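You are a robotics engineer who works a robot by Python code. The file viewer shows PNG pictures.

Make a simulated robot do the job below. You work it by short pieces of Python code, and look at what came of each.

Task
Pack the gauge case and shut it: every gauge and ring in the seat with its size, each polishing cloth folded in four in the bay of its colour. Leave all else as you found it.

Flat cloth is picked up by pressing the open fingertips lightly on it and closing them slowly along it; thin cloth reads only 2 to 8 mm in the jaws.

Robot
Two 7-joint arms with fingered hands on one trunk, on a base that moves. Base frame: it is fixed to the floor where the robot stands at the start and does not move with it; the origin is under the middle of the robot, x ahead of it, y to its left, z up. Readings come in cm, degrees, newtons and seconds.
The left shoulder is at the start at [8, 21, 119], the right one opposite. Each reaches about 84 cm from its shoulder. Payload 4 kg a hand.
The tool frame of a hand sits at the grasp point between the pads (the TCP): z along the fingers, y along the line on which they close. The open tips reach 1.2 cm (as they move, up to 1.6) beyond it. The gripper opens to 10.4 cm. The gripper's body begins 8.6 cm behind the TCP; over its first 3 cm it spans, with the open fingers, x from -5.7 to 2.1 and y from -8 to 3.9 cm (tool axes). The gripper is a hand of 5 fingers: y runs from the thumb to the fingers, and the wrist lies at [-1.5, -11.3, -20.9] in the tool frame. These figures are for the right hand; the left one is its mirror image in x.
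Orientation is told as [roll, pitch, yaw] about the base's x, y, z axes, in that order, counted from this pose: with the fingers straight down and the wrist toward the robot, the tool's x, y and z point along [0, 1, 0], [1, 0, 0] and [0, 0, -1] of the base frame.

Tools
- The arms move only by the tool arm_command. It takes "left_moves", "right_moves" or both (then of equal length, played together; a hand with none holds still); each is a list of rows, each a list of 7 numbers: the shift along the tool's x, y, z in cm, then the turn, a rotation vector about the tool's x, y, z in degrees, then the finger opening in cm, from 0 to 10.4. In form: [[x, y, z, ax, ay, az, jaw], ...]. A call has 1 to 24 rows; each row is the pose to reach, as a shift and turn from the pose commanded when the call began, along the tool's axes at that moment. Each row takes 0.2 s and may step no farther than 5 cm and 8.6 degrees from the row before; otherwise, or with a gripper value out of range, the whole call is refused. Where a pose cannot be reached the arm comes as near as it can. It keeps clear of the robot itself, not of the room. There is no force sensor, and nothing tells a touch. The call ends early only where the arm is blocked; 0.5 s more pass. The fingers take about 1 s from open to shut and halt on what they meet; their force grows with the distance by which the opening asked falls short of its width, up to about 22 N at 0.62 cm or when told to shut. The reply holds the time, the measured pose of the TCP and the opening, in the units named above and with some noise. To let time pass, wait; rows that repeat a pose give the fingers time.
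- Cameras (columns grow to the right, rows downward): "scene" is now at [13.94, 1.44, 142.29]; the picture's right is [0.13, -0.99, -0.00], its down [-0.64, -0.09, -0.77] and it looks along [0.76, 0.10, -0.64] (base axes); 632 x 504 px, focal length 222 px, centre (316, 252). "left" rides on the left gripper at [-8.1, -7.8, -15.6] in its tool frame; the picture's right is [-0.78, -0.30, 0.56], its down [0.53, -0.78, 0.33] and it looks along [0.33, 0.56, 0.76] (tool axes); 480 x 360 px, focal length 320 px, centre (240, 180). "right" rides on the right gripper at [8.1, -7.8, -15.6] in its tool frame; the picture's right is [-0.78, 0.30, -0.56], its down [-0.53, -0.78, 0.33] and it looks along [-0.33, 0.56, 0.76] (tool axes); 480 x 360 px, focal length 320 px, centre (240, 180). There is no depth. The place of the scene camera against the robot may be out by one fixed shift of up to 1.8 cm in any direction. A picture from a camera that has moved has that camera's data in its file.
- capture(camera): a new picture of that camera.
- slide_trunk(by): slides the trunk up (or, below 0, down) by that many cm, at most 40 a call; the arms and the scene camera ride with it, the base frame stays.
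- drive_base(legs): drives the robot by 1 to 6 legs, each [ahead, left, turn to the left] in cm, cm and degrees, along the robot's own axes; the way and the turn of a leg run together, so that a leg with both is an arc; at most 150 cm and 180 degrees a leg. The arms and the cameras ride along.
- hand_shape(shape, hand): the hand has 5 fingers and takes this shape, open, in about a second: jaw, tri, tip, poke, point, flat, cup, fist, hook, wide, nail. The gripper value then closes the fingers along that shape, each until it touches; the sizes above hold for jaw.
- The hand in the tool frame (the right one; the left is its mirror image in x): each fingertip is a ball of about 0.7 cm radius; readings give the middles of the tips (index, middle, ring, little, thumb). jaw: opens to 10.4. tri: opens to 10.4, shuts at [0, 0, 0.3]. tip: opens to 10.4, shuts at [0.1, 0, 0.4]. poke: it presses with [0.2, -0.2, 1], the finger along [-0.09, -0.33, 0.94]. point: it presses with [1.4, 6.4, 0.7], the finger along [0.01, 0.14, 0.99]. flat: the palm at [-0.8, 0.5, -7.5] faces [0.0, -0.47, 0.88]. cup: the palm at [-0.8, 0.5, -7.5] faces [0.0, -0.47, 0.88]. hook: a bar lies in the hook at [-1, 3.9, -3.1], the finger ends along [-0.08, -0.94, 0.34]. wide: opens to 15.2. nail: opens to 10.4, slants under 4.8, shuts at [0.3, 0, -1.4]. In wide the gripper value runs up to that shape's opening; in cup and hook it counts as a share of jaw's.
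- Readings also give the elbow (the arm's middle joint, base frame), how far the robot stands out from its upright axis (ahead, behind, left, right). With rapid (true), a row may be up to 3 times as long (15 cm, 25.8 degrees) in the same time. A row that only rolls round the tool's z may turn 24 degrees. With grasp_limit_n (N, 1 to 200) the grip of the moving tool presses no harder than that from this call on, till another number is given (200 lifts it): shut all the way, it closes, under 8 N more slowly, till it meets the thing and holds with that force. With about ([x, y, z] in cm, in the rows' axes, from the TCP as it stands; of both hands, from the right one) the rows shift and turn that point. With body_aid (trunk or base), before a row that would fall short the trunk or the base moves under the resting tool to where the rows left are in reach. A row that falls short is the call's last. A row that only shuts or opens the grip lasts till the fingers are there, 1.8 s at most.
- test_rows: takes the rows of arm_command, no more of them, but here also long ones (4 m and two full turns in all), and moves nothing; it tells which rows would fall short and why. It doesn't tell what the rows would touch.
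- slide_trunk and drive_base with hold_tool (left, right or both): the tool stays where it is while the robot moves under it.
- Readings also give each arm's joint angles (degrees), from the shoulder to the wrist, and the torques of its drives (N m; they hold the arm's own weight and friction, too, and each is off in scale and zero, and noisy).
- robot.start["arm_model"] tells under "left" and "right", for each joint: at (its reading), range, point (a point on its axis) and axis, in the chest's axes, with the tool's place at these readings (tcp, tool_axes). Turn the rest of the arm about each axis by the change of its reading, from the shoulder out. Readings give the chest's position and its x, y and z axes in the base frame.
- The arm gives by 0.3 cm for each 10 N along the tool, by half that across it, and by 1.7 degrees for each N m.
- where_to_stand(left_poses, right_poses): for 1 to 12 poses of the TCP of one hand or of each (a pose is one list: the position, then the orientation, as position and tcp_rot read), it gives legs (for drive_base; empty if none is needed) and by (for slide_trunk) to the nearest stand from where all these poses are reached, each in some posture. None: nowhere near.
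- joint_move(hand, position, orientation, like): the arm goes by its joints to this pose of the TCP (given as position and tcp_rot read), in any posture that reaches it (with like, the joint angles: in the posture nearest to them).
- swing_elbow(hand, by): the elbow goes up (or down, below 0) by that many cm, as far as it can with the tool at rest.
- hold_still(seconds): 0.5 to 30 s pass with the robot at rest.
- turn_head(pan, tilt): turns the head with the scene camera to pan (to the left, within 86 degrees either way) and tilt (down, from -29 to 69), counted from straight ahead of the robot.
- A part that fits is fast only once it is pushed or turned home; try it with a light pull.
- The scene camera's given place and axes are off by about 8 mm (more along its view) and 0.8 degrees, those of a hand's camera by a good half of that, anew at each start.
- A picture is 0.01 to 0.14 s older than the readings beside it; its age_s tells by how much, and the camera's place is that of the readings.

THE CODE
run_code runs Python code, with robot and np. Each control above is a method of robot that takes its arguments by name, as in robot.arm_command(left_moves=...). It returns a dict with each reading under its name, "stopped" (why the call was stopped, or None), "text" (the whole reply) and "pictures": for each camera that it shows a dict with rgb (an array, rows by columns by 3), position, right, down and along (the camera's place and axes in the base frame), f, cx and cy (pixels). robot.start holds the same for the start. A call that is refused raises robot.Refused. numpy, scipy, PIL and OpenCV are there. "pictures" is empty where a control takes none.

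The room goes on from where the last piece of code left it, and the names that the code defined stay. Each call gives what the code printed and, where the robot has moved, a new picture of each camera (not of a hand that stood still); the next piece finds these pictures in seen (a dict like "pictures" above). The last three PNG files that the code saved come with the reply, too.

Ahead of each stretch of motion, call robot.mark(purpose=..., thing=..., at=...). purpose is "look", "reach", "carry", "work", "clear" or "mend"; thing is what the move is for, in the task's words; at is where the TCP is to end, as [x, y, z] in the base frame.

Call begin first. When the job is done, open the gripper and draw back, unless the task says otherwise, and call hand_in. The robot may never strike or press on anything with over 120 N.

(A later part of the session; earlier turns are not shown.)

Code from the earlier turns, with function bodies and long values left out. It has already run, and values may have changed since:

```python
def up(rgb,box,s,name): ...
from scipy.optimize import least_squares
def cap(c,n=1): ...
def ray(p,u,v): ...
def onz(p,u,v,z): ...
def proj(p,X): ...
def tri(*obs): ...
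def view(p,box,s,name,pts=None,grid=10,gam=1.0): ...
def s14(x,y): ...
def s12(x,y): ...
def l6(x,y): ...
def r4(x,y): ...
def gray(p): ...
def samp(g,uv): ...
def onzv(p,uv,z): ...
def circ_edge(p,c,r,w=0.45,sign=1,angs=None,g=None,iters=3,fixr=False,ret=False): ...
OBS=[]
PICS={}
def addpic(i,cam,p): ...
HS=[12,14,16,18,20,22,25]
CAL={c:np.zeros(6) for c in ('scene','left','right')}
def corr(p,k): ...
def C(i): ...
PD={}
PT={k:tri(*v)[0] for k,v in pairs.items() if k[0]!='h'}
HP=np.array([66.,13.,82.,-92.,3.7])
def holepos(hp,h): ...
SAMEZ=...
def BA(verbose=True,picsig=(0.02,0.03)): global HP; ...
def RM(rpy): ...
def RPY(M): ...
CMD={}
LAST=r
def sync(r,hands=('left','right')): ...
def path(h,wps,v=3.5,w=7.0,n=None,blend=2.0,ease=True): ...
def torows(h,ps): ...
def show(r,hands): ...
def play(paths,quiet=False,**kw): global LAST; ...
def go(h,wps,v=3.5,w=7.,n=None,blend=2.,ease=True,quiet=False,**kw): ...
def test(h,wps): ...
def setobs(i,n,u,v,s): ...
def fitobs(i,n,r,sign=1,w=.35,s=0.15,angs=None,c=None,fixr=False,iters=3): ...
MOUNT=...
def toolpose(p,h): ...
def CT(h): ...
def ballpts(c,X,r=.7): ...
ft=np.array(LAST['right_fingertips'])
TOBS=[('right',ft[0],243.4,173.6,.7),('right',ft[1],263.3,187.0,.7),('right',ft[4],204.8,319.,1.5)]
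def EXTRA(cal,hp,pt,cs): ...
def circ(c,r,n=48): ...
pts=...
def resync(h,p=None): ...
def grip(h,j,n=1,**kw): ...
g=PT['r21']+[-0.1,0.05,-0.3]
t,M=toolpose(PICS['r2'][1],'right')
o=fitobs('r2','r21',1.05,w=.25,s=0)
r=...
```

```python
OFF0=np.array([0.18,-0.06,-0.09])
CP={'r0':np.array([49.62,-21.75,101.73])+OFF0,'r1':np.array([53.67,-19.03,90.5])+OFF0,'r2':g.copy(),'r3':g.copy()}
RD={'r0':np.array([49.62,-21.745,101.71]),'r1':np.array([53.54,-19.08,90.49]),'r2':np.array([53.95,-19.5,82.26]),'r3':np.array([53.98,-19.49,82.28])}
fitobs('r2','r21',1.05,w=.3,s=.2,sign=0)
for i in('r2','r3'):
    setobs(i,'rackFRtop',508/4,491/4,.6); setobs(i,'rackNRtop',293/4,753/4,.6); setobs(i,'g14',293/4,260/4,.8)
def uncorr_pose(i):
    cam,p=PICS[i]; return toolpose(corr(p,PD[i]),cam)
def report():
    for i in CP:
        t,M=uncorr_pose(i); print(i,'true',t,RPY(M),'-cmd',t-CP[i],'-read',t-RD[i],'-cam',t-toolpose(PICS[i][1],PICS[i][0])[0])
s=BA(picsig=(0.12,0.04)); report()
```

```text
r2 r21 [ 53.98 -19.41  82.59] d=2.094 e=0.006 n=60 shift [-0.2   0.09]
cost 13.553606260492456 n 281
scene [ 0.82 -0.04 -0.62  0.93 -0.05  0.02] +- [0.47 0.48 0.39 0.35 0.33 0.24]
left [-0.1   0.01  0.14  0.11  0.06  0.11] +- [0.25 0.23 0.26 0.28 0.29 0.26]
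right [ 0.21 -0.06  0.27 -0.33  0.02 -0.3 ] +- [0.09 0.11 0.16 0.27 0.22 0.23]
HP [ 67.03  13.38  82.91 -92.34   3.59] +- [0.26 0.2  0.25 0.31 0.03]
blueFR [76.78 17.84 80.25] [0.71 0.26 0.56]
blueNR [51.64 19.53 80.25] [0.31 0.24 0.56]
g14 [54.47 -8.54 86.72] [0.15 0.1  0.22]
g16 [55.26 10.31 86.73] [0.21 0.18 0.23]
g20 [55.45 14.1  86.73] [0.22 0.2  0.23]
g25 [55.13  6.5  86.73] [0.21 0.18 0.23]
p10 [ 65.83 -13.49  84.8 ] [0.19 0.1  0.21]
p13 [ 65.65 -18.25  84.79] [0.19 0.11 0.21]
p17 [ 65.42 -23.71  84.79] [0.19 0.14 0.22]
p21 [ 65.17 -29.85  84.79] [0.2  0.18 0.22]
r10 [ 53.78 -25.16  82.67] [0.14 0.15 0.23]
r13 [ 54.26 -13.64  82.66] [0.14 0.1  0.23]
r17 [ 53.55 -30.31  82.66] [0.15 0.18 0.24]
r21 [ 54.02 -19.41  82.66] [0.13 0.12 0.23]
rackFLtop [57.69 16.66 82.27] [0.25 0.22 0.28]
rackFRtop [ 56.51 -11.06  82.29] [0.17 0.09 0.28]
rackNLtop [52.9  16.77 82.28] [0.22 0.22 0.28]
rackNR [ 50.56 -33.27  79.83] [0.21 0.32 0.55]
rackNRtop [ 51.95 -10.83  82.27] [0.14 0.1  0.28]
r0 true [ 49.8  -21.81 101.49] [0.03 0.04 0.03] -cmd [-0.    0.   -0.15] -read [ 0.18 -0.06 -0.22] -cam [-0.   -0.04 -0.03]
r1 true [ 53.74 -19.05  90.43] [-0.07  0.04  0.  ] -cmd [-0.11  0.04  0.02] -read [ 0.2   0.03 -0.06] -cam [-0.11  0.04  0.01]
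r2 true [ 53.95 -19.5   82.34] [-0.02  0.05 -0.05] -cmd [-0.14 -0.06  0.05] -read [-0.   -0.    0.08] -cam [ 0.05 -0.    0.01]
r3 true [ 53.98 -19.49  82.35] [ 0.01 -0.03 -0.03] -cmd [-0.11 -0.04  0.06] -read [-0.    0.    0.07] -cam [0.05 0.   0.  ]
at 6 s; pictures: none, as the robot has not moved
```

```python
def shot(i,h='right',n=3):
    addpic(i,h,cap(h,n)); CP[i]=CMD[h][0].copy(); RD[i]=np.array(LAST[h+'_position']); PD[i]=np.zeros(6)
    t,M=toolpose(PICS[i][1],h); print(i,'cam-cmd',t-CP[i],'read-cmd',RD[i]-CP[i],RPY(M)); return t
tg=PT['p21']*[1,1,0]+[0.1,-0.05,84.1]
robot.mark(purpose='carry',thing='ring 21',at=list(tg))
r=go('right',[([g[0],g[1],88],None,0),([tg[0],tg[1],89.5],None,0)],v=3.0,blend=2.5)
t=shot('r4'); print(r['right_fingertips'])
o=fitobs('r4','r21',2.5,w=.35,s=0,sign=0,angs=np.r_[-100:-30:4,20:130:4],c=t+[-.1,.08,.3])
o2=fitobs('r4','r21',1.05,w=.3,s=0,sign=0,c=o[0]); print('in hand',o[0]-t,o2[0]-t)
view(PICS['r4'][1],(0,0,360,360),3.5,'a.png',pts=[proj(C('r4'),PT[n]) for n in PT]+list(proj(C('r4'),circ(o[0],2.5))))
```

```text
right [65.1, -29.91, 89.6] [0.1, 0.2, 0.0] w 4.11 | cmd [ 65.27 -29.9   89.5 ] [0. 0. 0.] q [16.1, 45.7, -5.7, 68.4, 10.8, -77.5, -9.6]
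r4 cam-cmd [-0.17 -0.01  0.11] read-cmd [-0.17 -0.01  0.1 ] [-0.03  0.12 -0.04]
[[0.89, 2.76, 0.39], [-0.93, 2.71, 0.41], [-2.49, -0.4, -6.6], [-3.65, -0.63, -7.14], [0.02, -3.08, 0.36]]
r4 r21 [ 64.97 -29.77  89.91] d=4.990 e=0.014 n=46 shift [-0.03  0.06]
r4 r21 [ 64.99 -29.75  89.91] d=2.088 e=0.013 n=60 shift [0.02 0.01]
in hand [-0.13  0.14  0.3 ] [-0.11  0.15  0.3 ]
at 9 s; pictures: scene, right, a.png
```

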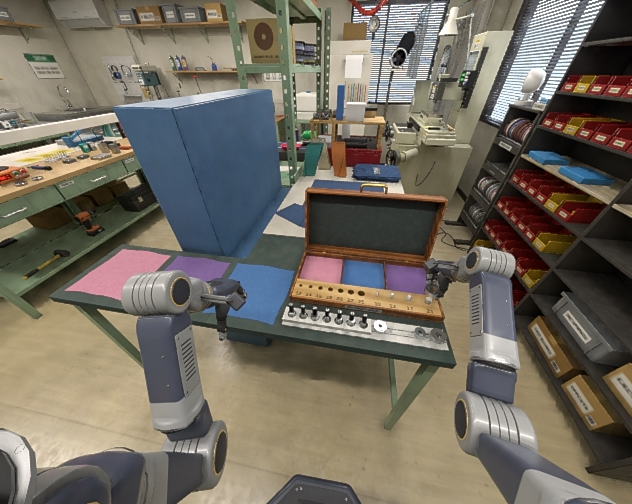

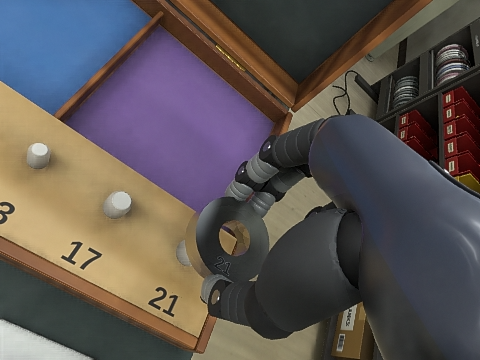

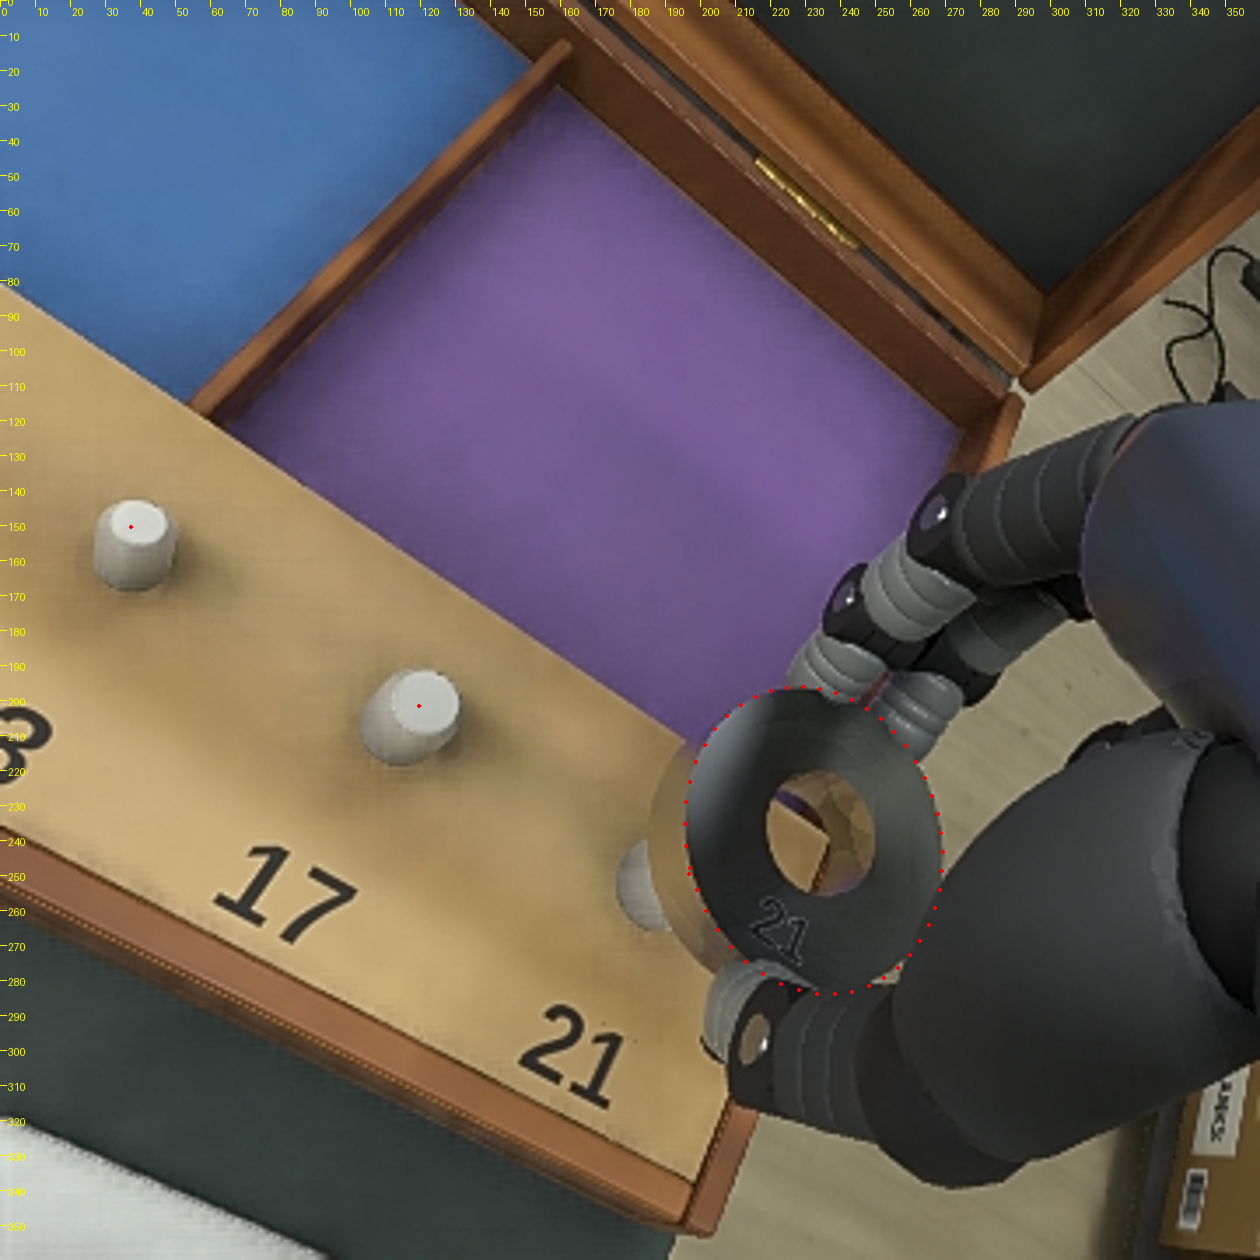

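```python
for n,rr in (('p13',.42),('p17',.62)): fitobs('r4',n,rr,w=.25,sign=-1,s=.25)
# bay corners seen in several pictures
setobs('r4','divB',570/3.5,42/3.5,.7); setobs('r1','divB',806/3,103/3,.7); setobs('r0','divB',877/4,227/4,.7); PT['divB']=np.array([85,-17,82.5])
setobs('r4','blockFR',692/3.5,1182/3.5,.5); setobs('r0','blockFR',992/4,934/4,.5); PT['blockFR']=np.array([60,-33,82.9])
setobs('r4','purBL',560/3.5,86/3.5,.7); setobs('r1','purBL',799/3,134/3,.7); setobs('r0','purBL',866/4,257/4,.7); PT['purBL']=np.array([85,-17,81.])
s=BA(picsig=(0.08,0.04)); report()
```

```text
r4 p13 [ 65.79 -18.28  84.79] d=0.807 e=0.008 n=60 shift [ 0.13 -0.04]
r4 p17 [ 65.55 -23.78  84.79] d=1.199 e=0.007 n=60 shift [ 0.13 -0.07]
cost 19.97992417696297 n 316
scene [ 0.76 -0.04 -0.72  0.96 -0.02 -0.04] +- [0.45 0.47 0.32 0.35 0.32 0.21]
left [-0.13  0.03  0.15  0.11  0.05  0.09] +- [0.23 0.21 0.25 0.28 0.28 0.25]
right [ 0.16 -0.04  0.28 -0.29  0.17 -0.31] +- [0.07 0.09 0.16 0.21 0.19 0.2 ]
HP [ 67.09  13.41  82.86 -92.27   3.6 ] +- [0.22 0.16 0.21 0.26 0.02]
blockFR [ 60.32 -32.88  83.2 ] [0.13 0.17 0.29]
blueFR [76.89 17.89 80.17] [0.69 0.21 0.54]
blueNR [51.68 19.57 80.17] [0.3  0.2  0.54]
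divB [ 84.95 -17.98  82.47] [0.36 0.13 0.3 ]
g14 [54.51 -8.55 86.68] [0.13 0.09 0.19]
g16 [55.3  10.33 86.68] [0.19 0.16 0.2 ]
g20 [55.48 14.13 86.68] [0.2  0.16 0.2 ]
g25 [55.17  6.52 86.69] [0.19 0.16 0.2 ]
p10 [ 65.9  -13.51  84.78] [0.14 0.08 0.17]
p13 [ 65.72 -18.28  84.78] [0.13 0.09 0.16]
p17 [ 65.48 -23.74  84.8 ] [0.13 0.1  0.17]
p21 [ 65.26 -29.92  84.79] [0.14 0.12 0.17]
purBL [ 83.98 -18.41  81.81] [0.35 0.13 0.3 ]
r10 [ 53.83 -25.23  82.62] [0.11 0.11 0.19]
r13 [ 54.31 -13.67  82.61] [0.11 0.08 0.19]
r17 [ 53.6  -30.39  82.62] [0.12 0.13 0.19]
r21 [ 54.07 -19.45  82.61] [0.11 0.09 0.19]
rackFLtop [57.74 16.69 82.21] [0.23 0.18 0.24]
rackFRtop [ 56.57 -11.08  82.22] [0.15 0.08 0.24]
rackNLtop [52.94 16.8  82.21] [0.21 0.18 0.24]
rackNR [ 50.6  -33.35  79.81] [0.19 0.29 0.53]
rackNRtop [ 51.99 -10.85  82.2 ] [0.12 0.09 0.24]
r0 true [ 49.77 -21.79 101.55] [0.02 0.03 0.03] -cmd [-0.03  0.02 -0.09] -read [ 0.15 -0.05 -0.16] -cam [-0.03 -0.03  0.03]
r1 true [ 53.75 -19.05  90.46] [-0.07  0.04  0.01] -cmd [-0.1   0.04  0.05] -read [ 0.21  0.03 -0.03] -cam [-0.1   0.04  0.04]
r2 true [ 53.97 -19.52  82.36] [-0.02  0.04 -0.05] -cmd [-0.12 -0.08  0.06] -read [ 0.02 -0.02  0.1 ] -cam [ 0.07 -0.02  0.03]
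r3 true [ 54.   -19.51  82.37] [ 0.01 -0.04 -0.03] -cmd [-0.09 -0.06  0.08] -read [ 0.02 -0.02  0.09] -cam [ 0.07 -0.02  0.02]
r4 true [ 65.08 -29.87  89.48] [-0.03  0.14 -0.04] -cmd [-0.2   0.03 -0.02] -read [-0.02  0.04 -0.12] -cam [-0.02  0.04 -0.12]
at 9 s; pictures: none, as the robot has not moved
```

```python
def inhand_ring(i,D,d,dz=.28):
    t,M=uncorr_pose(i); p=C(i)
    o=circ_edge(p,t+[-.1,.08,dz],D/2,w=.35,sign=0,angs=np.r_[-100:-30:4,20:130:4])
    o2=circ_edge(p,o[0],d/2,w=.25,sign=0)
    print('in hand outer',o[0]-t,'D %.2f e %.3f'%(2*o[1],o[2]),'bore',o2[0]-t,'d %.2f e %.3f'%(2*o2[1],o2[2]))
    return o[0],o2[0]
a,b=inhand_ring('r4',5.0,2.1)
d=PT['p21']-(a+b)/2; print(d)
x,y=CMD['right'][0][:2]+d[:2]
r=go('right',[([x,y,87],None,0),([x,y,84.1],None,0)],v=1.6,blend=1)
t=shot('r5'); print(r['right_fingertips']); inhand_ring('r5',5.0,2.1)
for n,rr in (('p13',.42),('p17',.62)): fitobs('r5',n,rr,w=.25,sign=-1,s=.25)
view(PICS['r5'][1],(120,130,330,340),5,'a.png')
```

```text
in hand outer [-0.12  0.13  0.28] D 5.00 e 0.013 bore [-0.1   0.15  0.28] d 2.09 e 0.013
[ 0.29 -0.2  -4.98]
right [65.41, -30.09, 84.21] [0.1, 0.2, 0.0] w 4.1 | cmd [ 65.56 -30.1   84.1 ] [0. 0. 0.] q [16.2, 42.2, -5.6, 63.3, 11.0, -69.1, -11.4]
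r5 cam-cmd [-0.18 -0.1   0.07] read-cmd [-0.15  0.01  0.11] [-0.04  0.25  0.02]
[[0.89, 2.76, 0.39], [-0.93, 2.71, 0.41], [-2.49, -0.4, -6.6], [-3.65, -0.63, -7.14], [0.07, -3.01, 0.3]]
in hand outer [-0.13  0.16  0.28] D 4.95 e 0.012 bore [-0.16  0.2   0.28] d 2.01 e 0.015
r5 p13 [ 65.68 -18.38  84.78] d=0.790 e=0.005 n=60 shift [-0.04 -0.09]
r5 p17 [ 65.46 -23.81  84.8 ] d=1.190 e=0.007 n=60 shift [-0.02 -0.07]
at 10 s; pictures: scene, right, a.png
```

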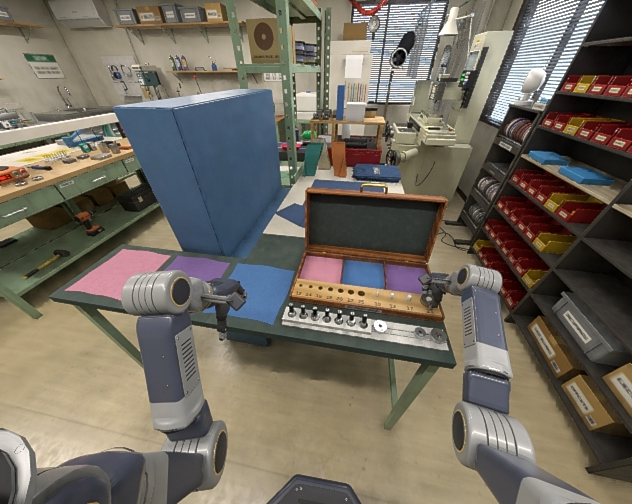

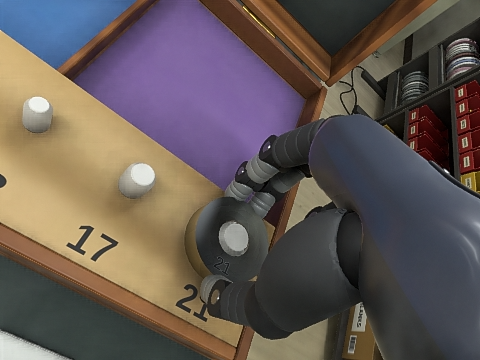

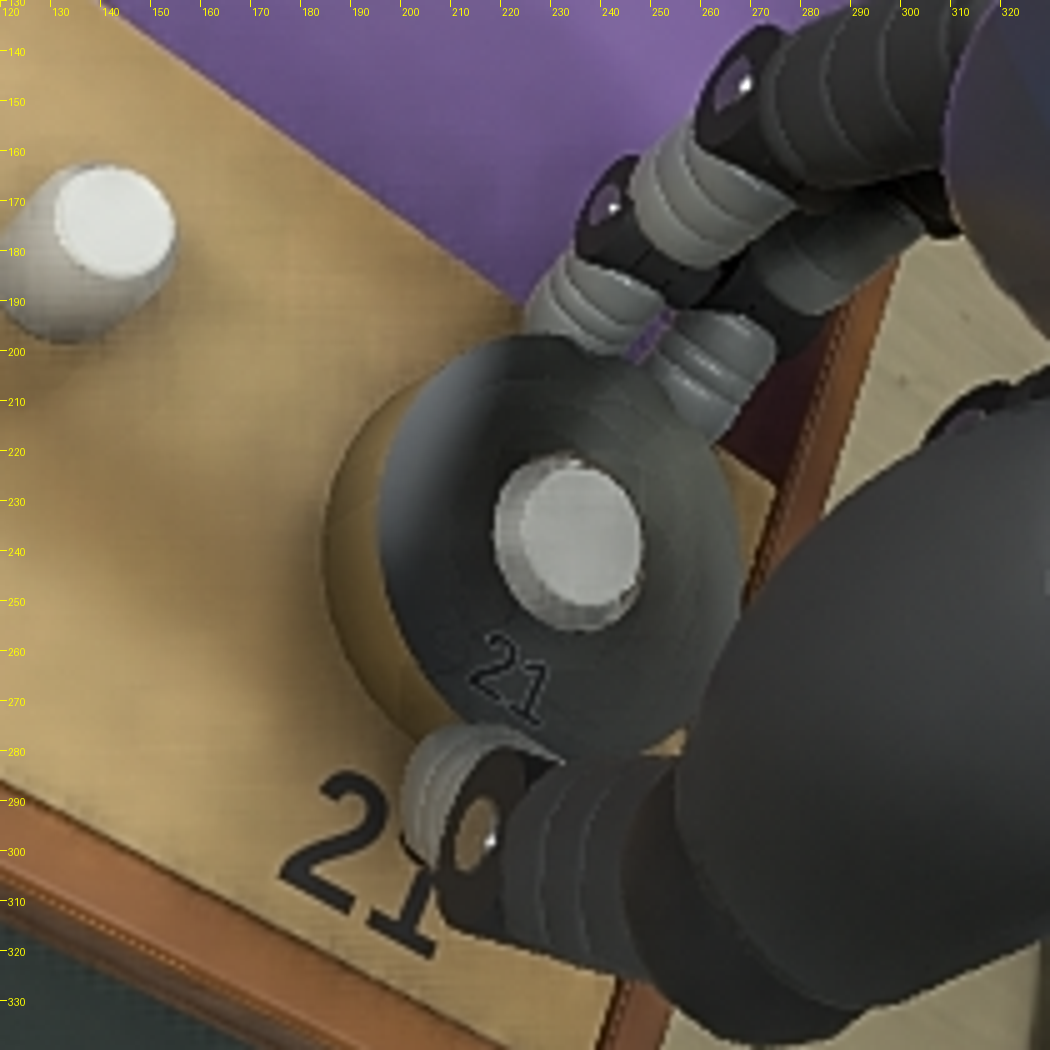

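```python
RING={'r21':(5.0,2.1),'r17':(4.4,1.7),'r13':(3.8,1.3),'r10':(3.2,1.0)}
def release_up(j,dz,n=2):
    p,M,_=CMD['right']; return [(p,M,j)]*n
def reach_ring(n,jrel):
    D,d=RING[n]; g=PT[n]+[0.22,-0.02,-0.3]
    p=CMD['right'][0].copy()
    robot.mark(purpose='clear',thing='ring',at=list(p+[0,0,3.5]))
    grip('right',jrel,quiet=True)
    robot.mark(purpose='reach',thing='ring '+n[1:],at=list(g))
    go('right',[(p+[0,0,4.2],None,jrel),([g[0],g[1],87.5],None,D+1.5),(g,None,D+1.4)],v=3.2,blend=1.8)
    return g
g=reach_ring('r17',5.9)
t=shot('r6'); inhand_ring('r6',4.4,1.7)
view(PICS['r6'][1],(0,0,360,360),3.5,'a.png',pts=[proj(C('r6'),PT[n]) for n in PT])
```

```text
right [53.5, -30.36, 82.35] [0.0, 0.1, 0.0] w 5.87 | cmd [ 53.82 -30.41  82.32] [0. 0. 0.] q [21.1, 20.8, -4.1, 91.6, 11.8, -76.7, -15.7]
r6 cam-cmd [-0.06  0.06  0.13] read-cmd [-0.32  0.05  0.03] [-0.04  0.04  0.04]
in hand outer [-0.11  0.06  0.28] D 4.37 e 0.007 bore [-0.11  0.07  0.28] d 1.68 e 0.012
at 14 s; pictures: scene, right, a.png
```

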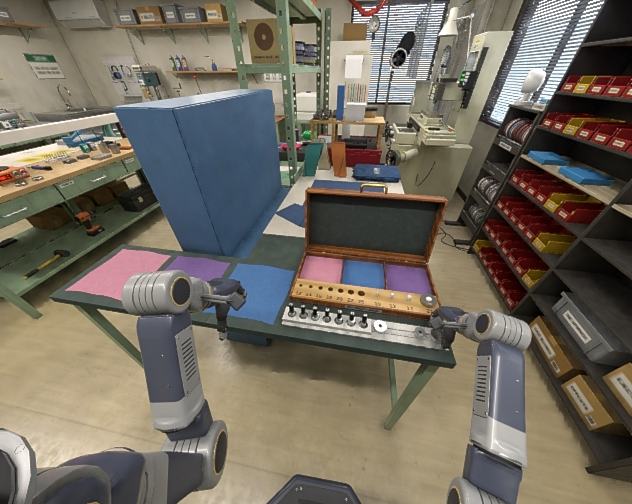

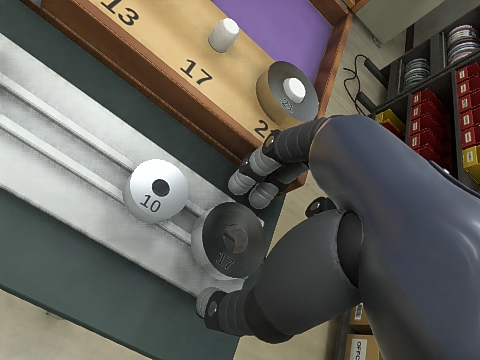

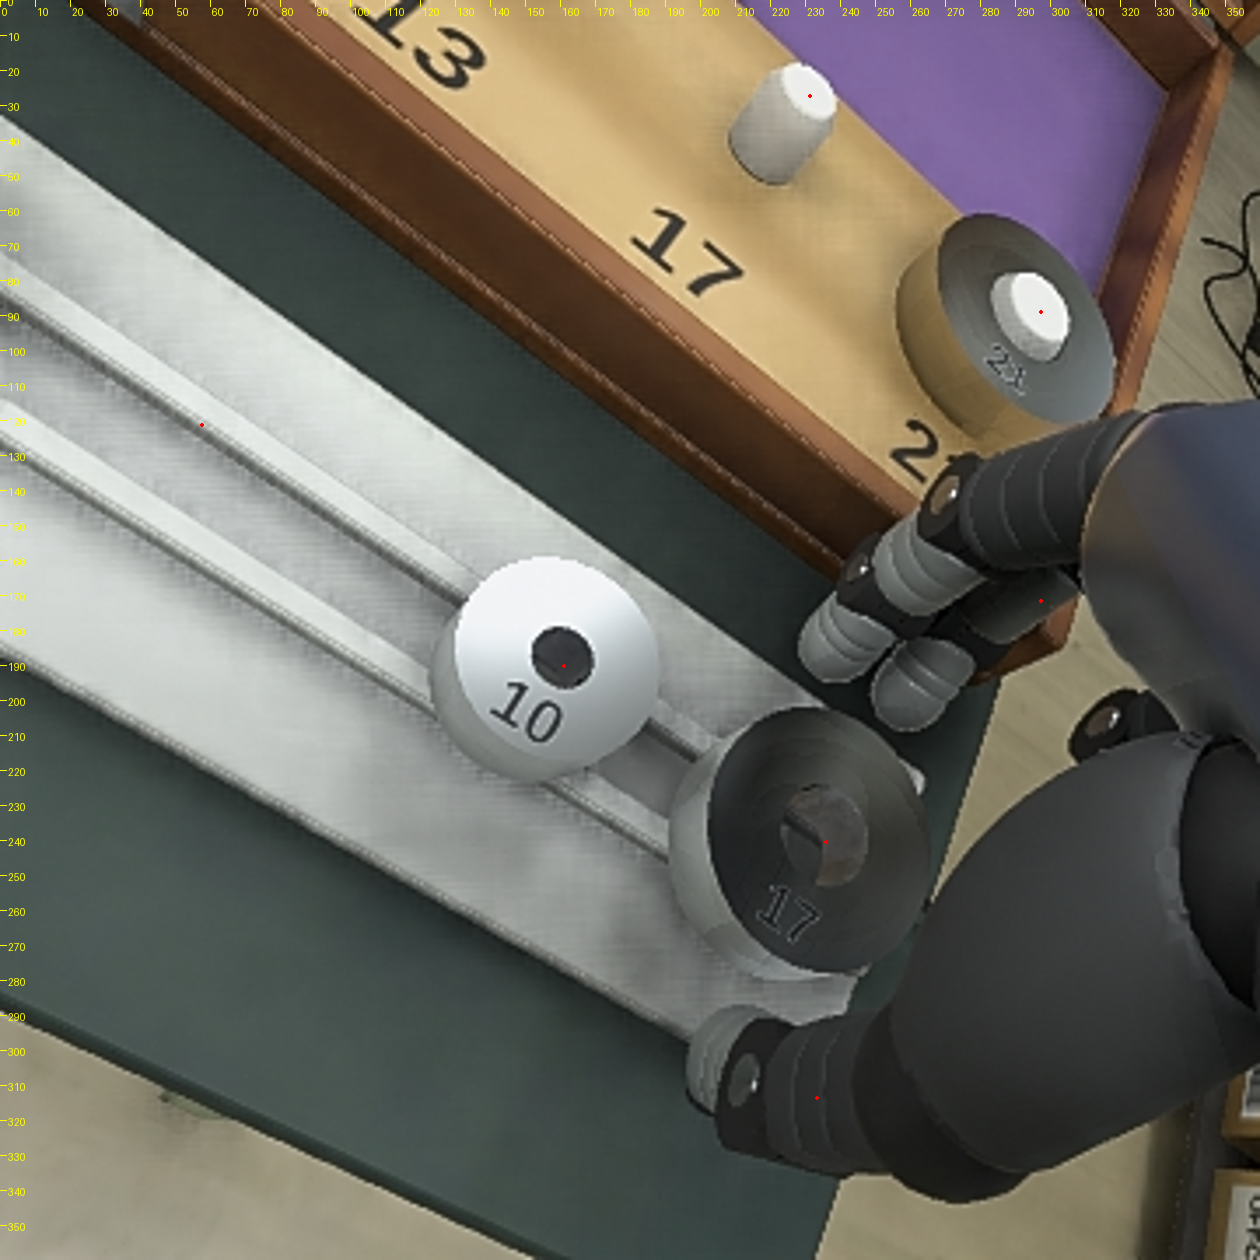

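```python
PEGR={'p10':.25,'p13':.4,'p17':.6,'p21':.8}
def inview(i,X,m=12):
    q=proj(C(i),X); return m<q[0]<480-m and m<q[1]<360-m
def localize(i,names):
    """refit only this picture's pose against known points"""
    ob=[o for o in OBS if o[0]==i and (names is None or o[1] in names)]
    cam,p=PICS[i]
    def f(k):
        c=corr(p,CAL[cam]+k); r=[]
        for _,n,u,v,s in ob:
            X=holepos(HP,int(n[1:])) if n[0]=='h' else PT[n]; r+=list((proj(c,X)-(u,v))/s)
        return np.r_[r,k/([.08]*3+[.04]*3)]
    s=least_squares(f,np.zeros(6),loss='soft_l1',f_scale=2.); PD[i]=s.x
    t,M=uncorr_pose(i); print(i,'true-cmd',t-CP[i],'res',np.abs(s.fun[:-6]).max().round(2) if ob else None); return t
fitobs('r6','r10',.5,w=.3,s=.2); fitobs('r6','r17',.85,w=.25,s=.3,sign=0); fitobs('r6','p17',.6,w=.25,sign=-1,s=.3)
def carry_ring(n,i):
    D,d=RING[n]; pg=PT['p'+n[1:]]; g=CMD['right'][0].copy()
    r=grip('right',0,grasp_limit_n=12); print(r['right_fingertips'])
    assert r['right_grip_width']>D-1.2
    shot(i); a,b=inhand_ring(i,D,d); off=a-uncorr_pose(i)[0]
    x,y=pg[:2]-off[:2]+[.16,.02]
    robot.mark(purpose='carry',thing='ring '+n[1:],at=[x,y,84.1])
    return go('right',[([g[0],g[1],87.5],None,0),([x-2,y,88],None,0),([x,y,87.0],None,0)],v=3.0,blend=1.8)
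r=carry_ring('r17','r7')
shot('r8')
for n in('p10','p13'):
    if inview('r8',PT[n]): fitobs('r8',n,PEGR[n],w=.25,sign=-1,s=.25)
s=BA(picsig=(0.08,0.04),verbose=False); report(); print(CAL['right'],HP,[PT[n] for n in PEGR])
a,b=inhand_ring('r8',4.4,1.7); print('miss',PT['p17']-a)
view(PICS['r8'][1],(0,0,360,360),3,'a.png',pts=[proj(C('r8'),PT[n]) for n in PT])
```

```text
r6 r10 [ 53.94 -25.15  82.62] d=0.975 e=0.005 n=60 shift [0.11 0.08]
r6 r17 [ 53.71 -30.34  82.62] d=1.694 e=0.012 n=60 shift [0.11 0.05]
r6 p17 [ 65.6  -23.69  84.8 ] d=1.237 e=0.014 n=60 shift [0.12 0.05]
right [53.5, -30.38, 82.31] [0.0, 0.1, 0.0] w 3.6 | cmd [ 53.82 -30.41  82.32] [0. 0. 0.] q [21.1, 20.7, -4.1, 91.5, 11.8, -76.6, -15.8]
[[0.92, 2.29, 0.39], [-0.85, 2.29, 0.48], [-2.49, -0.74, -5.92], [-3.6, -0.75, -6.69], [-0.11, -2.85, 0.27]]
r7 cam-cmd [-0.06  0.03  0.08] read-cmd [-0.32  0.03 -0.01] [-0.05  0.03  0.04]
in hand outer [-0.2   0.06  0.28] D 4.39 e 0.009 bore [-0.2   0.07  0.28] d 1.69 e 0.013
right [65.65, -23.95, 87.07] [0.0, 0.2, 0.0] w 3.58 | cmd [ 65.84 -23.78  87.  ] [0. 0. 0.] q [10.5, 43.1, -9.0, 68.0, 7.6, -73.6, -1.5]
r8 cam-cmd [-0.07 -0.12  0.  ] read-cmd [-0.19 -0.17  0.07] [-0.    0.07  0.  ]
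r8 p10 [ 65.99 -13.59  84.78] d=0.505 e=0.007 n=60 shift [ 0.09 -0.07]
r8 p13 [ 65.8  -18.35  84.78] d=0.790 e=0.006 n=60 shift [ 0.07 -0.07]
r0 true [ 49.79 -21.81 101.56] [0.02 0.03 0.03] -cmd [-0.01  0.   -0.08] -read [ 0.17 -0.06 -0.15] -cam [-0.01 -0.04  0.04]
r1 true [ 53.77 -19.06  90.46] [-0.07  0.03  0.01] -cmd [-0.08  0.03  0.05] -read [ 0.23  0.02 -0.03] -cam [-0.08  0.03  0.04]
r2 true [ 53.99 -19.52  82.35] [-0.02  0.05 -0.05] -cmd [-0.09 -0.08  0.06] -read [ 0.04 -0.02  0.09] -cam [ 0.09 -0.02  0.02]
r3 true [ 54.02 -19.51  82.36] [ 0.01 -0.04 -0.04] -cmd [-0.07 -0.07  0.07] -read [ 0.04 -0.02  0.08] -cam [ 0.1  -0.02  0.01]
r4 true [ 65.1  -29.89  89.48] [-0.03  0.13 -0.04] -cmd [-0.18  0.01 -0.02] -read [-0.    0.02 -0.12] -cam [-0.01  0.01 -0.13]
r5 true [ 65.41 -30.14  84.21] [-0.03  0.25  0.02] -cmd [-0.15 -0.05  0.11] -read [ 0.   -0.05 -0.  ] -cam [0.03 0.05 0.04]
r6 true [ 53.68 -30.42  82.42] [-0.05  0.05  0.04] -cmd [-0.14 -0.01  0.1 ] -read [ 0.18 -0.06  0.07] -cam [-0.08 -0.06 -0.02]
r7 true [ 53.76 -30.38  82.39] [-0.05  0.03  0.04] -cmd [-0.06  0.03  0.08] -read [0.26 0.   0.08] -cam [0. 0. 0.]
r8 true [ 65.72 -23.86  86.99] [0.   0.07 0.  ] -cmd [-0.11 -0.08 -0.01] -read [ 0.07  0.09 -0.08] -cam [-0.05  0.04 -0.01]
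[ 0.17 -0.05  0.28 -0.31  0.15 -0.23] [ 67.18  13.42  82.85 -92.37   3.6 ] [array([ 65.96, -13.53,  84.76]), array([ 65.76, -18.3 ,  84.77]), array([ 65.52, -23.76,  84.78]), array([ 65.28, -29.94,  84.77])]
in hand outer [-0.24  0.09  0.28] D 4.36 e 0.009 bore [-0.23  0.09  0.28] d 1.68 e 0.010
miss [ 0.03  0.   -2.49]
at 18 s; pictures: scene, right, a.png
```

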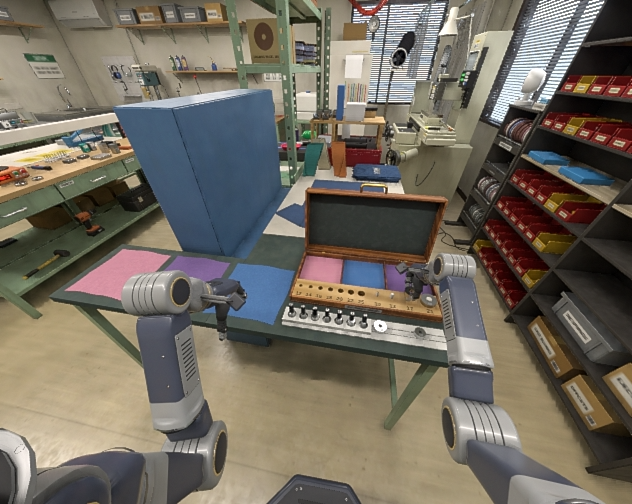

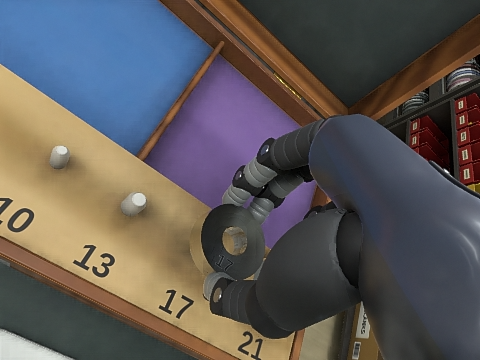

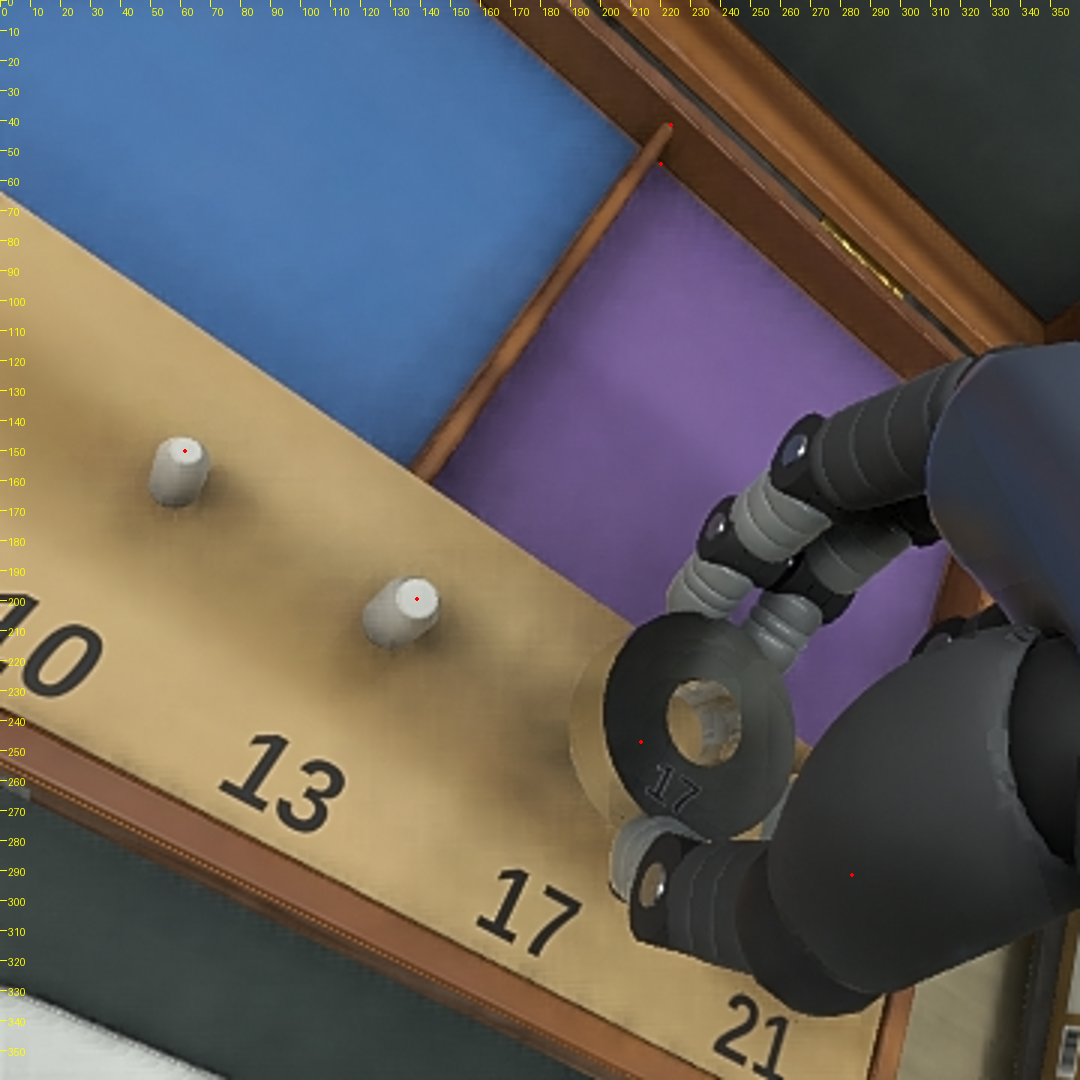

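```python
def seat_ring(n,d,i):
    x,y=CMD['right'][0][:2]+d[:2]
    r=go('right',[([x,y,84.12],None,0)],v=1.3); print(r['right_fingertips'])
    shot(i); a,b=inhand_ring(i,*RING[n]); off=a-uncorr_pose(i)[0]
    view(PICS[i][1],(170,170,300,310),5,'a.png')
    return abs(r['right_position'][2]-84.12)<0.3 and np.linalg.norm(off[:2]-[-.2,.08])<0.25
ok=seat_ring('r17',PT['p17']-a,'r9'); print(ok)
if ok:
    g=reach_ring('r10',5.3)
    t=shot('r10_'); inhand_ring('r10_',*RING['r10'])
    view(PICS['r10_'][1],(0,0,360,360),3,'b.png',pts=[proj(C('r10_'),PT[n]) for n in PT])
```

```text
right [65.59, -23.71, 84.18] [0.0, 0.2, 0.0] w 3.58 | cmd [ 65.87 -23.77  84.12] [0. 0. 0.] q [10.4, 41.0, -9.1, 65.6, 7.4, -69.1, -1.9]
[[0.88, 2.33, 0.35], [-0.85, 2.29, 0.48], [-2.52, -0.53, -6.46], [-3.76, -0.61, -6.99], [-0.11, -2.85, 0.27]]
r9 cam-cmd [-0.13 -0.12  0.15] read-cmd [-0.28  0.06  0.06] [-0.04  0.12  0.03]
in hand outer [-0.24  0.09  0.28] D 4.36 e 0.007 bore [-0.25  0.09  0.28] d 1.66 e 0.017
True
right [53.75, -25.23, 82.33] [0.0, 0.2, 0.0] w 4.69 | cmd [ 54.06 -25.23  82.34] [0. 0. 0.] q [15.8, 19.1, -7.9, 93.7, 7.3, -76.0, -6.9]
r10_ cam-cmd [-0.16  0.   -0.05] read-cmd [-0.31 -0.   -0.01] [ 0.01  0.11 -0.06]
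in hand outer [-0.08  0.07  0.28] D 3.16 e 0.008 bore [-0.08  0.09  0.28] d 0.97 e 0.018
at 23 s; pictures: scene, right, a.png, b.png
```

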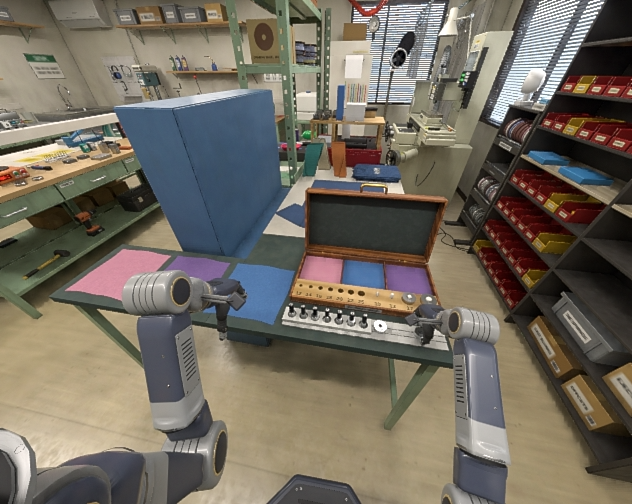

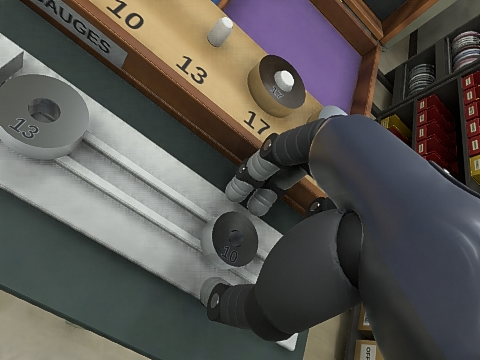

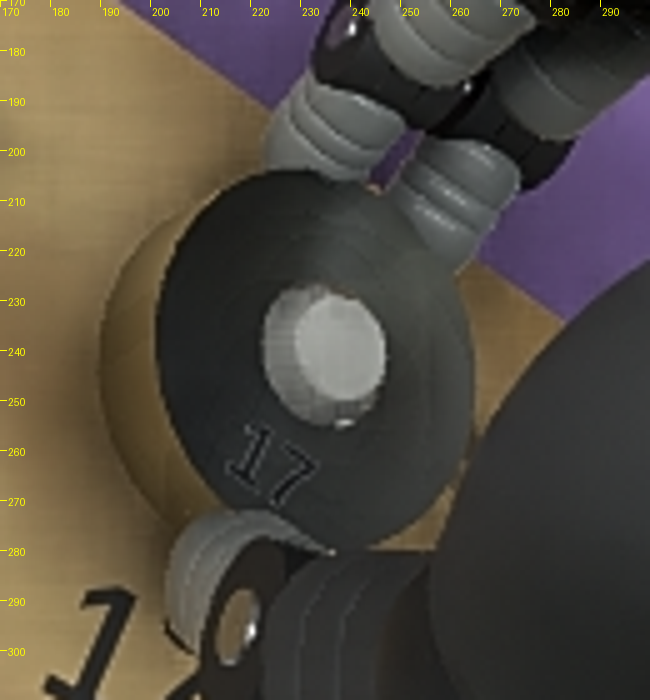

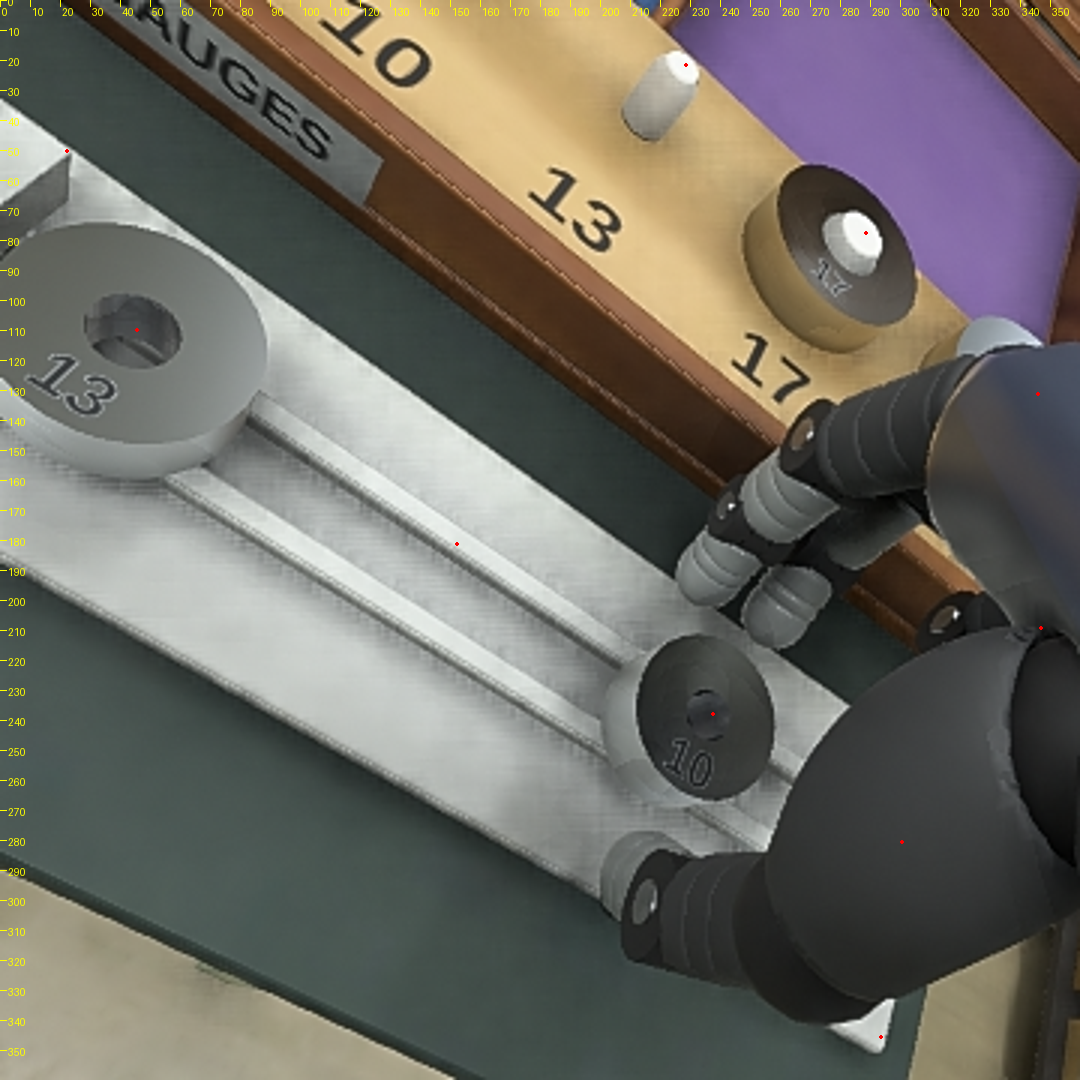

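```python
fitobs('r10_','r13',.65,w=.25,s=.3,sign=0); fitobs('r10_','p13',.4,w=.25,sign=-1,s=.3)
r=carry_ring('r10','r11_')
shot('r12_')
def fitholes(i,hs=HS,s=.15):
    for h in hs:
        if inview(i,holepos(HP,h),22): fitobs(i,'h%d'%h,h/20+.05,s=s,w=.3)
fitholes('r12_',(20,22,25))
s=BA(picsig=(0.08,0.04),verbose=False); localize('r12_',None); print(CAL['right'],HP,[PT[n] for n in PEGR])
a,b=inhand_ring('r12_',*RING['r10']); print('miss',PT['p10']-a)
view(PICS['r12_'][1],(0,0,360,360),3,'a.png',pts=[proj(C('r12_'),PT[n]) for n in PT])
```

```text
r10_ r13 [ 54.29 -13.64  82.62] d=1.273 e=0.006 n=60 shift [-0.04  0.02]
r10_ p13 [ 65.61 -18.27  84.77] d=0.843 e=0.018 n=60 shift [-0.15  0.03]
right [53.78, -25.22, 82.36] [0.0, 0.1, 0.0] w 2.6 | cmd [ 54.06 -25.23  82.34] [0. 0. 0.] q [15.8, 19.2, -7.9, 93.8, 7.3, -76.0, -6.9]
[[0.85, 1.79, 0.38], [-0.9, 1.75, 0.27], [-2.54, -0.64, -6.01], [-3.59, -0.7, -6.48], [-0.03, -2.18, 0.35]]
r11_ cam-cmd [-0.13  0.01 -0.03] read-cmd [-0.28  0.01  0.02] [-0.    0.07 -0.05]
in hand outer [-0.18  0.09  0.28] D 3.17 e 0.007 bore [-0.17  0.1   0.28] d 0.98 e 0.022
right [66.06, -13.46, 87.09] [0.0, 0.2, 0.0] w 2.3 | cmd [ 66.3  -13.61  87.  ] [0. 0. 0.] q [-0.6, 44.5, -12.1, 66.1, 1.3, -73.5, 12.0]
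r12_ cam-cmd [-0.17  0.18  0.13] read-cmd [-0.24  0.15  0.09] [-0.09  0.15  0.05]
r12_ h20 [66.53 -0.82 82.85] d=2.105 e=0.005 n=44 shift [-0.06  0.15]
r12_ h22 [66.38 -4.42 82.85] d=2.306 e=0.005 n=60 shift [-0.06  0.15]
r12_ h25 [66.23 -8.02 82.85] d=2.605 e=0.005 n=60 shift [-0.06  0.14]
r12_ true-cmd [-0.13  0.07  0.13] res 0.1
[ 0.18 -0.03  0.29 -0.25  0.12 -0.29] [ 67.14  13.48  82.83 -92.3    3.6 ] [array([ 65.96, -13.51,  84.72]), array([ 65.77, -18.28,  84.73]), array([ 65.53, -23.75,  84.75]), array([ 65.3 , -29.94,  84.73])]
in hand outer [-0.22  0.11  0.28] D 3.18 e 0.009 bore [-0.21  0.1   0.28] d 0.97 e 0.032
miss [ 0.02 -0.08 -2.68]
at 27 s; pictures: scene, right, a.png
```

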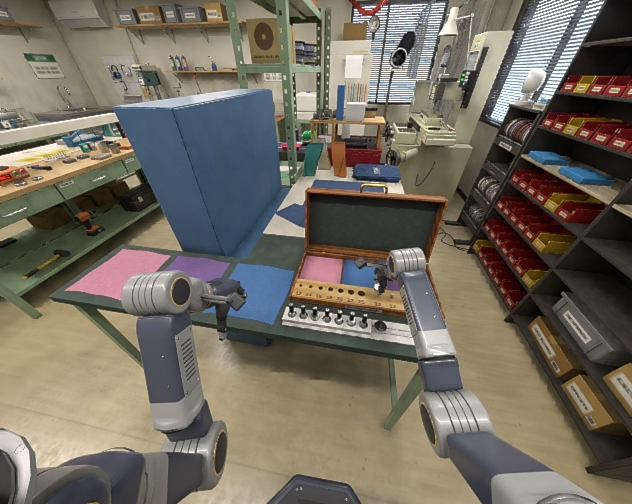

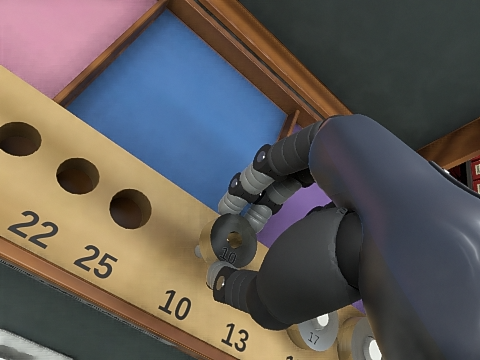

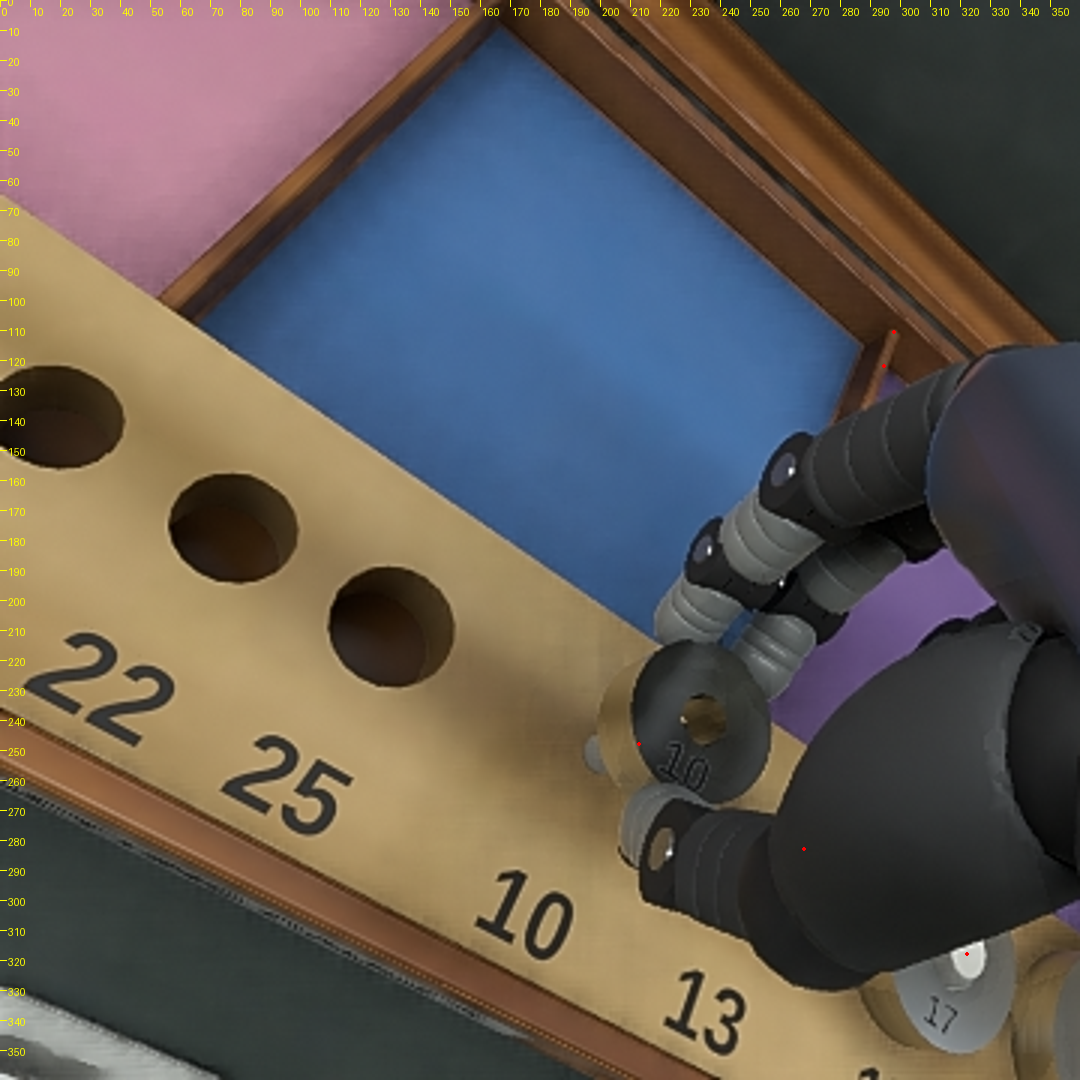

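```python
print(LAST['right_fingertips'])
ok=seat_ring('r10',PT['p10']-a,'r13_'); print(ok)
if ok:
    g=reach_ring('r13',4.7)
    t=shot('r14_'); inhand_ring('r14_',*RING['r13'])
    view(PICS['r14_'][1],(0,0,360,360),3.5,'b.png',pts=[proj(C('r14_'),PT[n]) for n in PT])
```

```text
[[0.85, 1.79, 0.38], [-0.84, 1.7, 0.38], [-2.45, -0.46, -6.46], [-3.68, -0.44, -7.09], [-0.03, -2.18, 0.35]]
right [66.05, -13.6, 84.17] [0.0, 0.1, 0.0] w 2.3 | cmd [ 66.32 -13.69  84.12] [0. 0. 0.] q [-0.5, 42.3, -12.1, 63.7, 0.9, -68.9, 12.2]
[[0.85, 1.79, 0.38], [-0.84, 1.7, 0.38], [-2.45, -0.46, -6.46], [-3.68, -0.44, -7.09], [-0.03, -2.18, 0.35]]
r13_ cam-cmd [-0.07  0.13  0.12] read-cmd [-0.27  0.09  0.05] [-0.01  0.06  0.12]
in hand outer [-0.22  0.11  0.28] D 3.16 e 0.005 bore [-0.26  0.17  0.28] d 0.87 e 0.013
True
right [54.36, -13.6, 82.41] [0.0, 0.1, 0.0] w 5.2 | cmd [ 54.54 -13.68  82.29] [0. 0. 0.] q [1.0, 20.3, -13.3, 92.6, -3.3, -76.2, 12.8]
r14_ cam-cmd [-0.1  -0.13  0.09] read-cmd [-0.18  0.08  0.12] [-0.03  0.07 -0.06]
in hand outer [-0.15  0.05  0.28] D 3.76 e 0.004 bore [-0.14  0.05  0.28] d 1.26 e 0.013
at 32 s; pictures: scene, right, a.png, b.png
```

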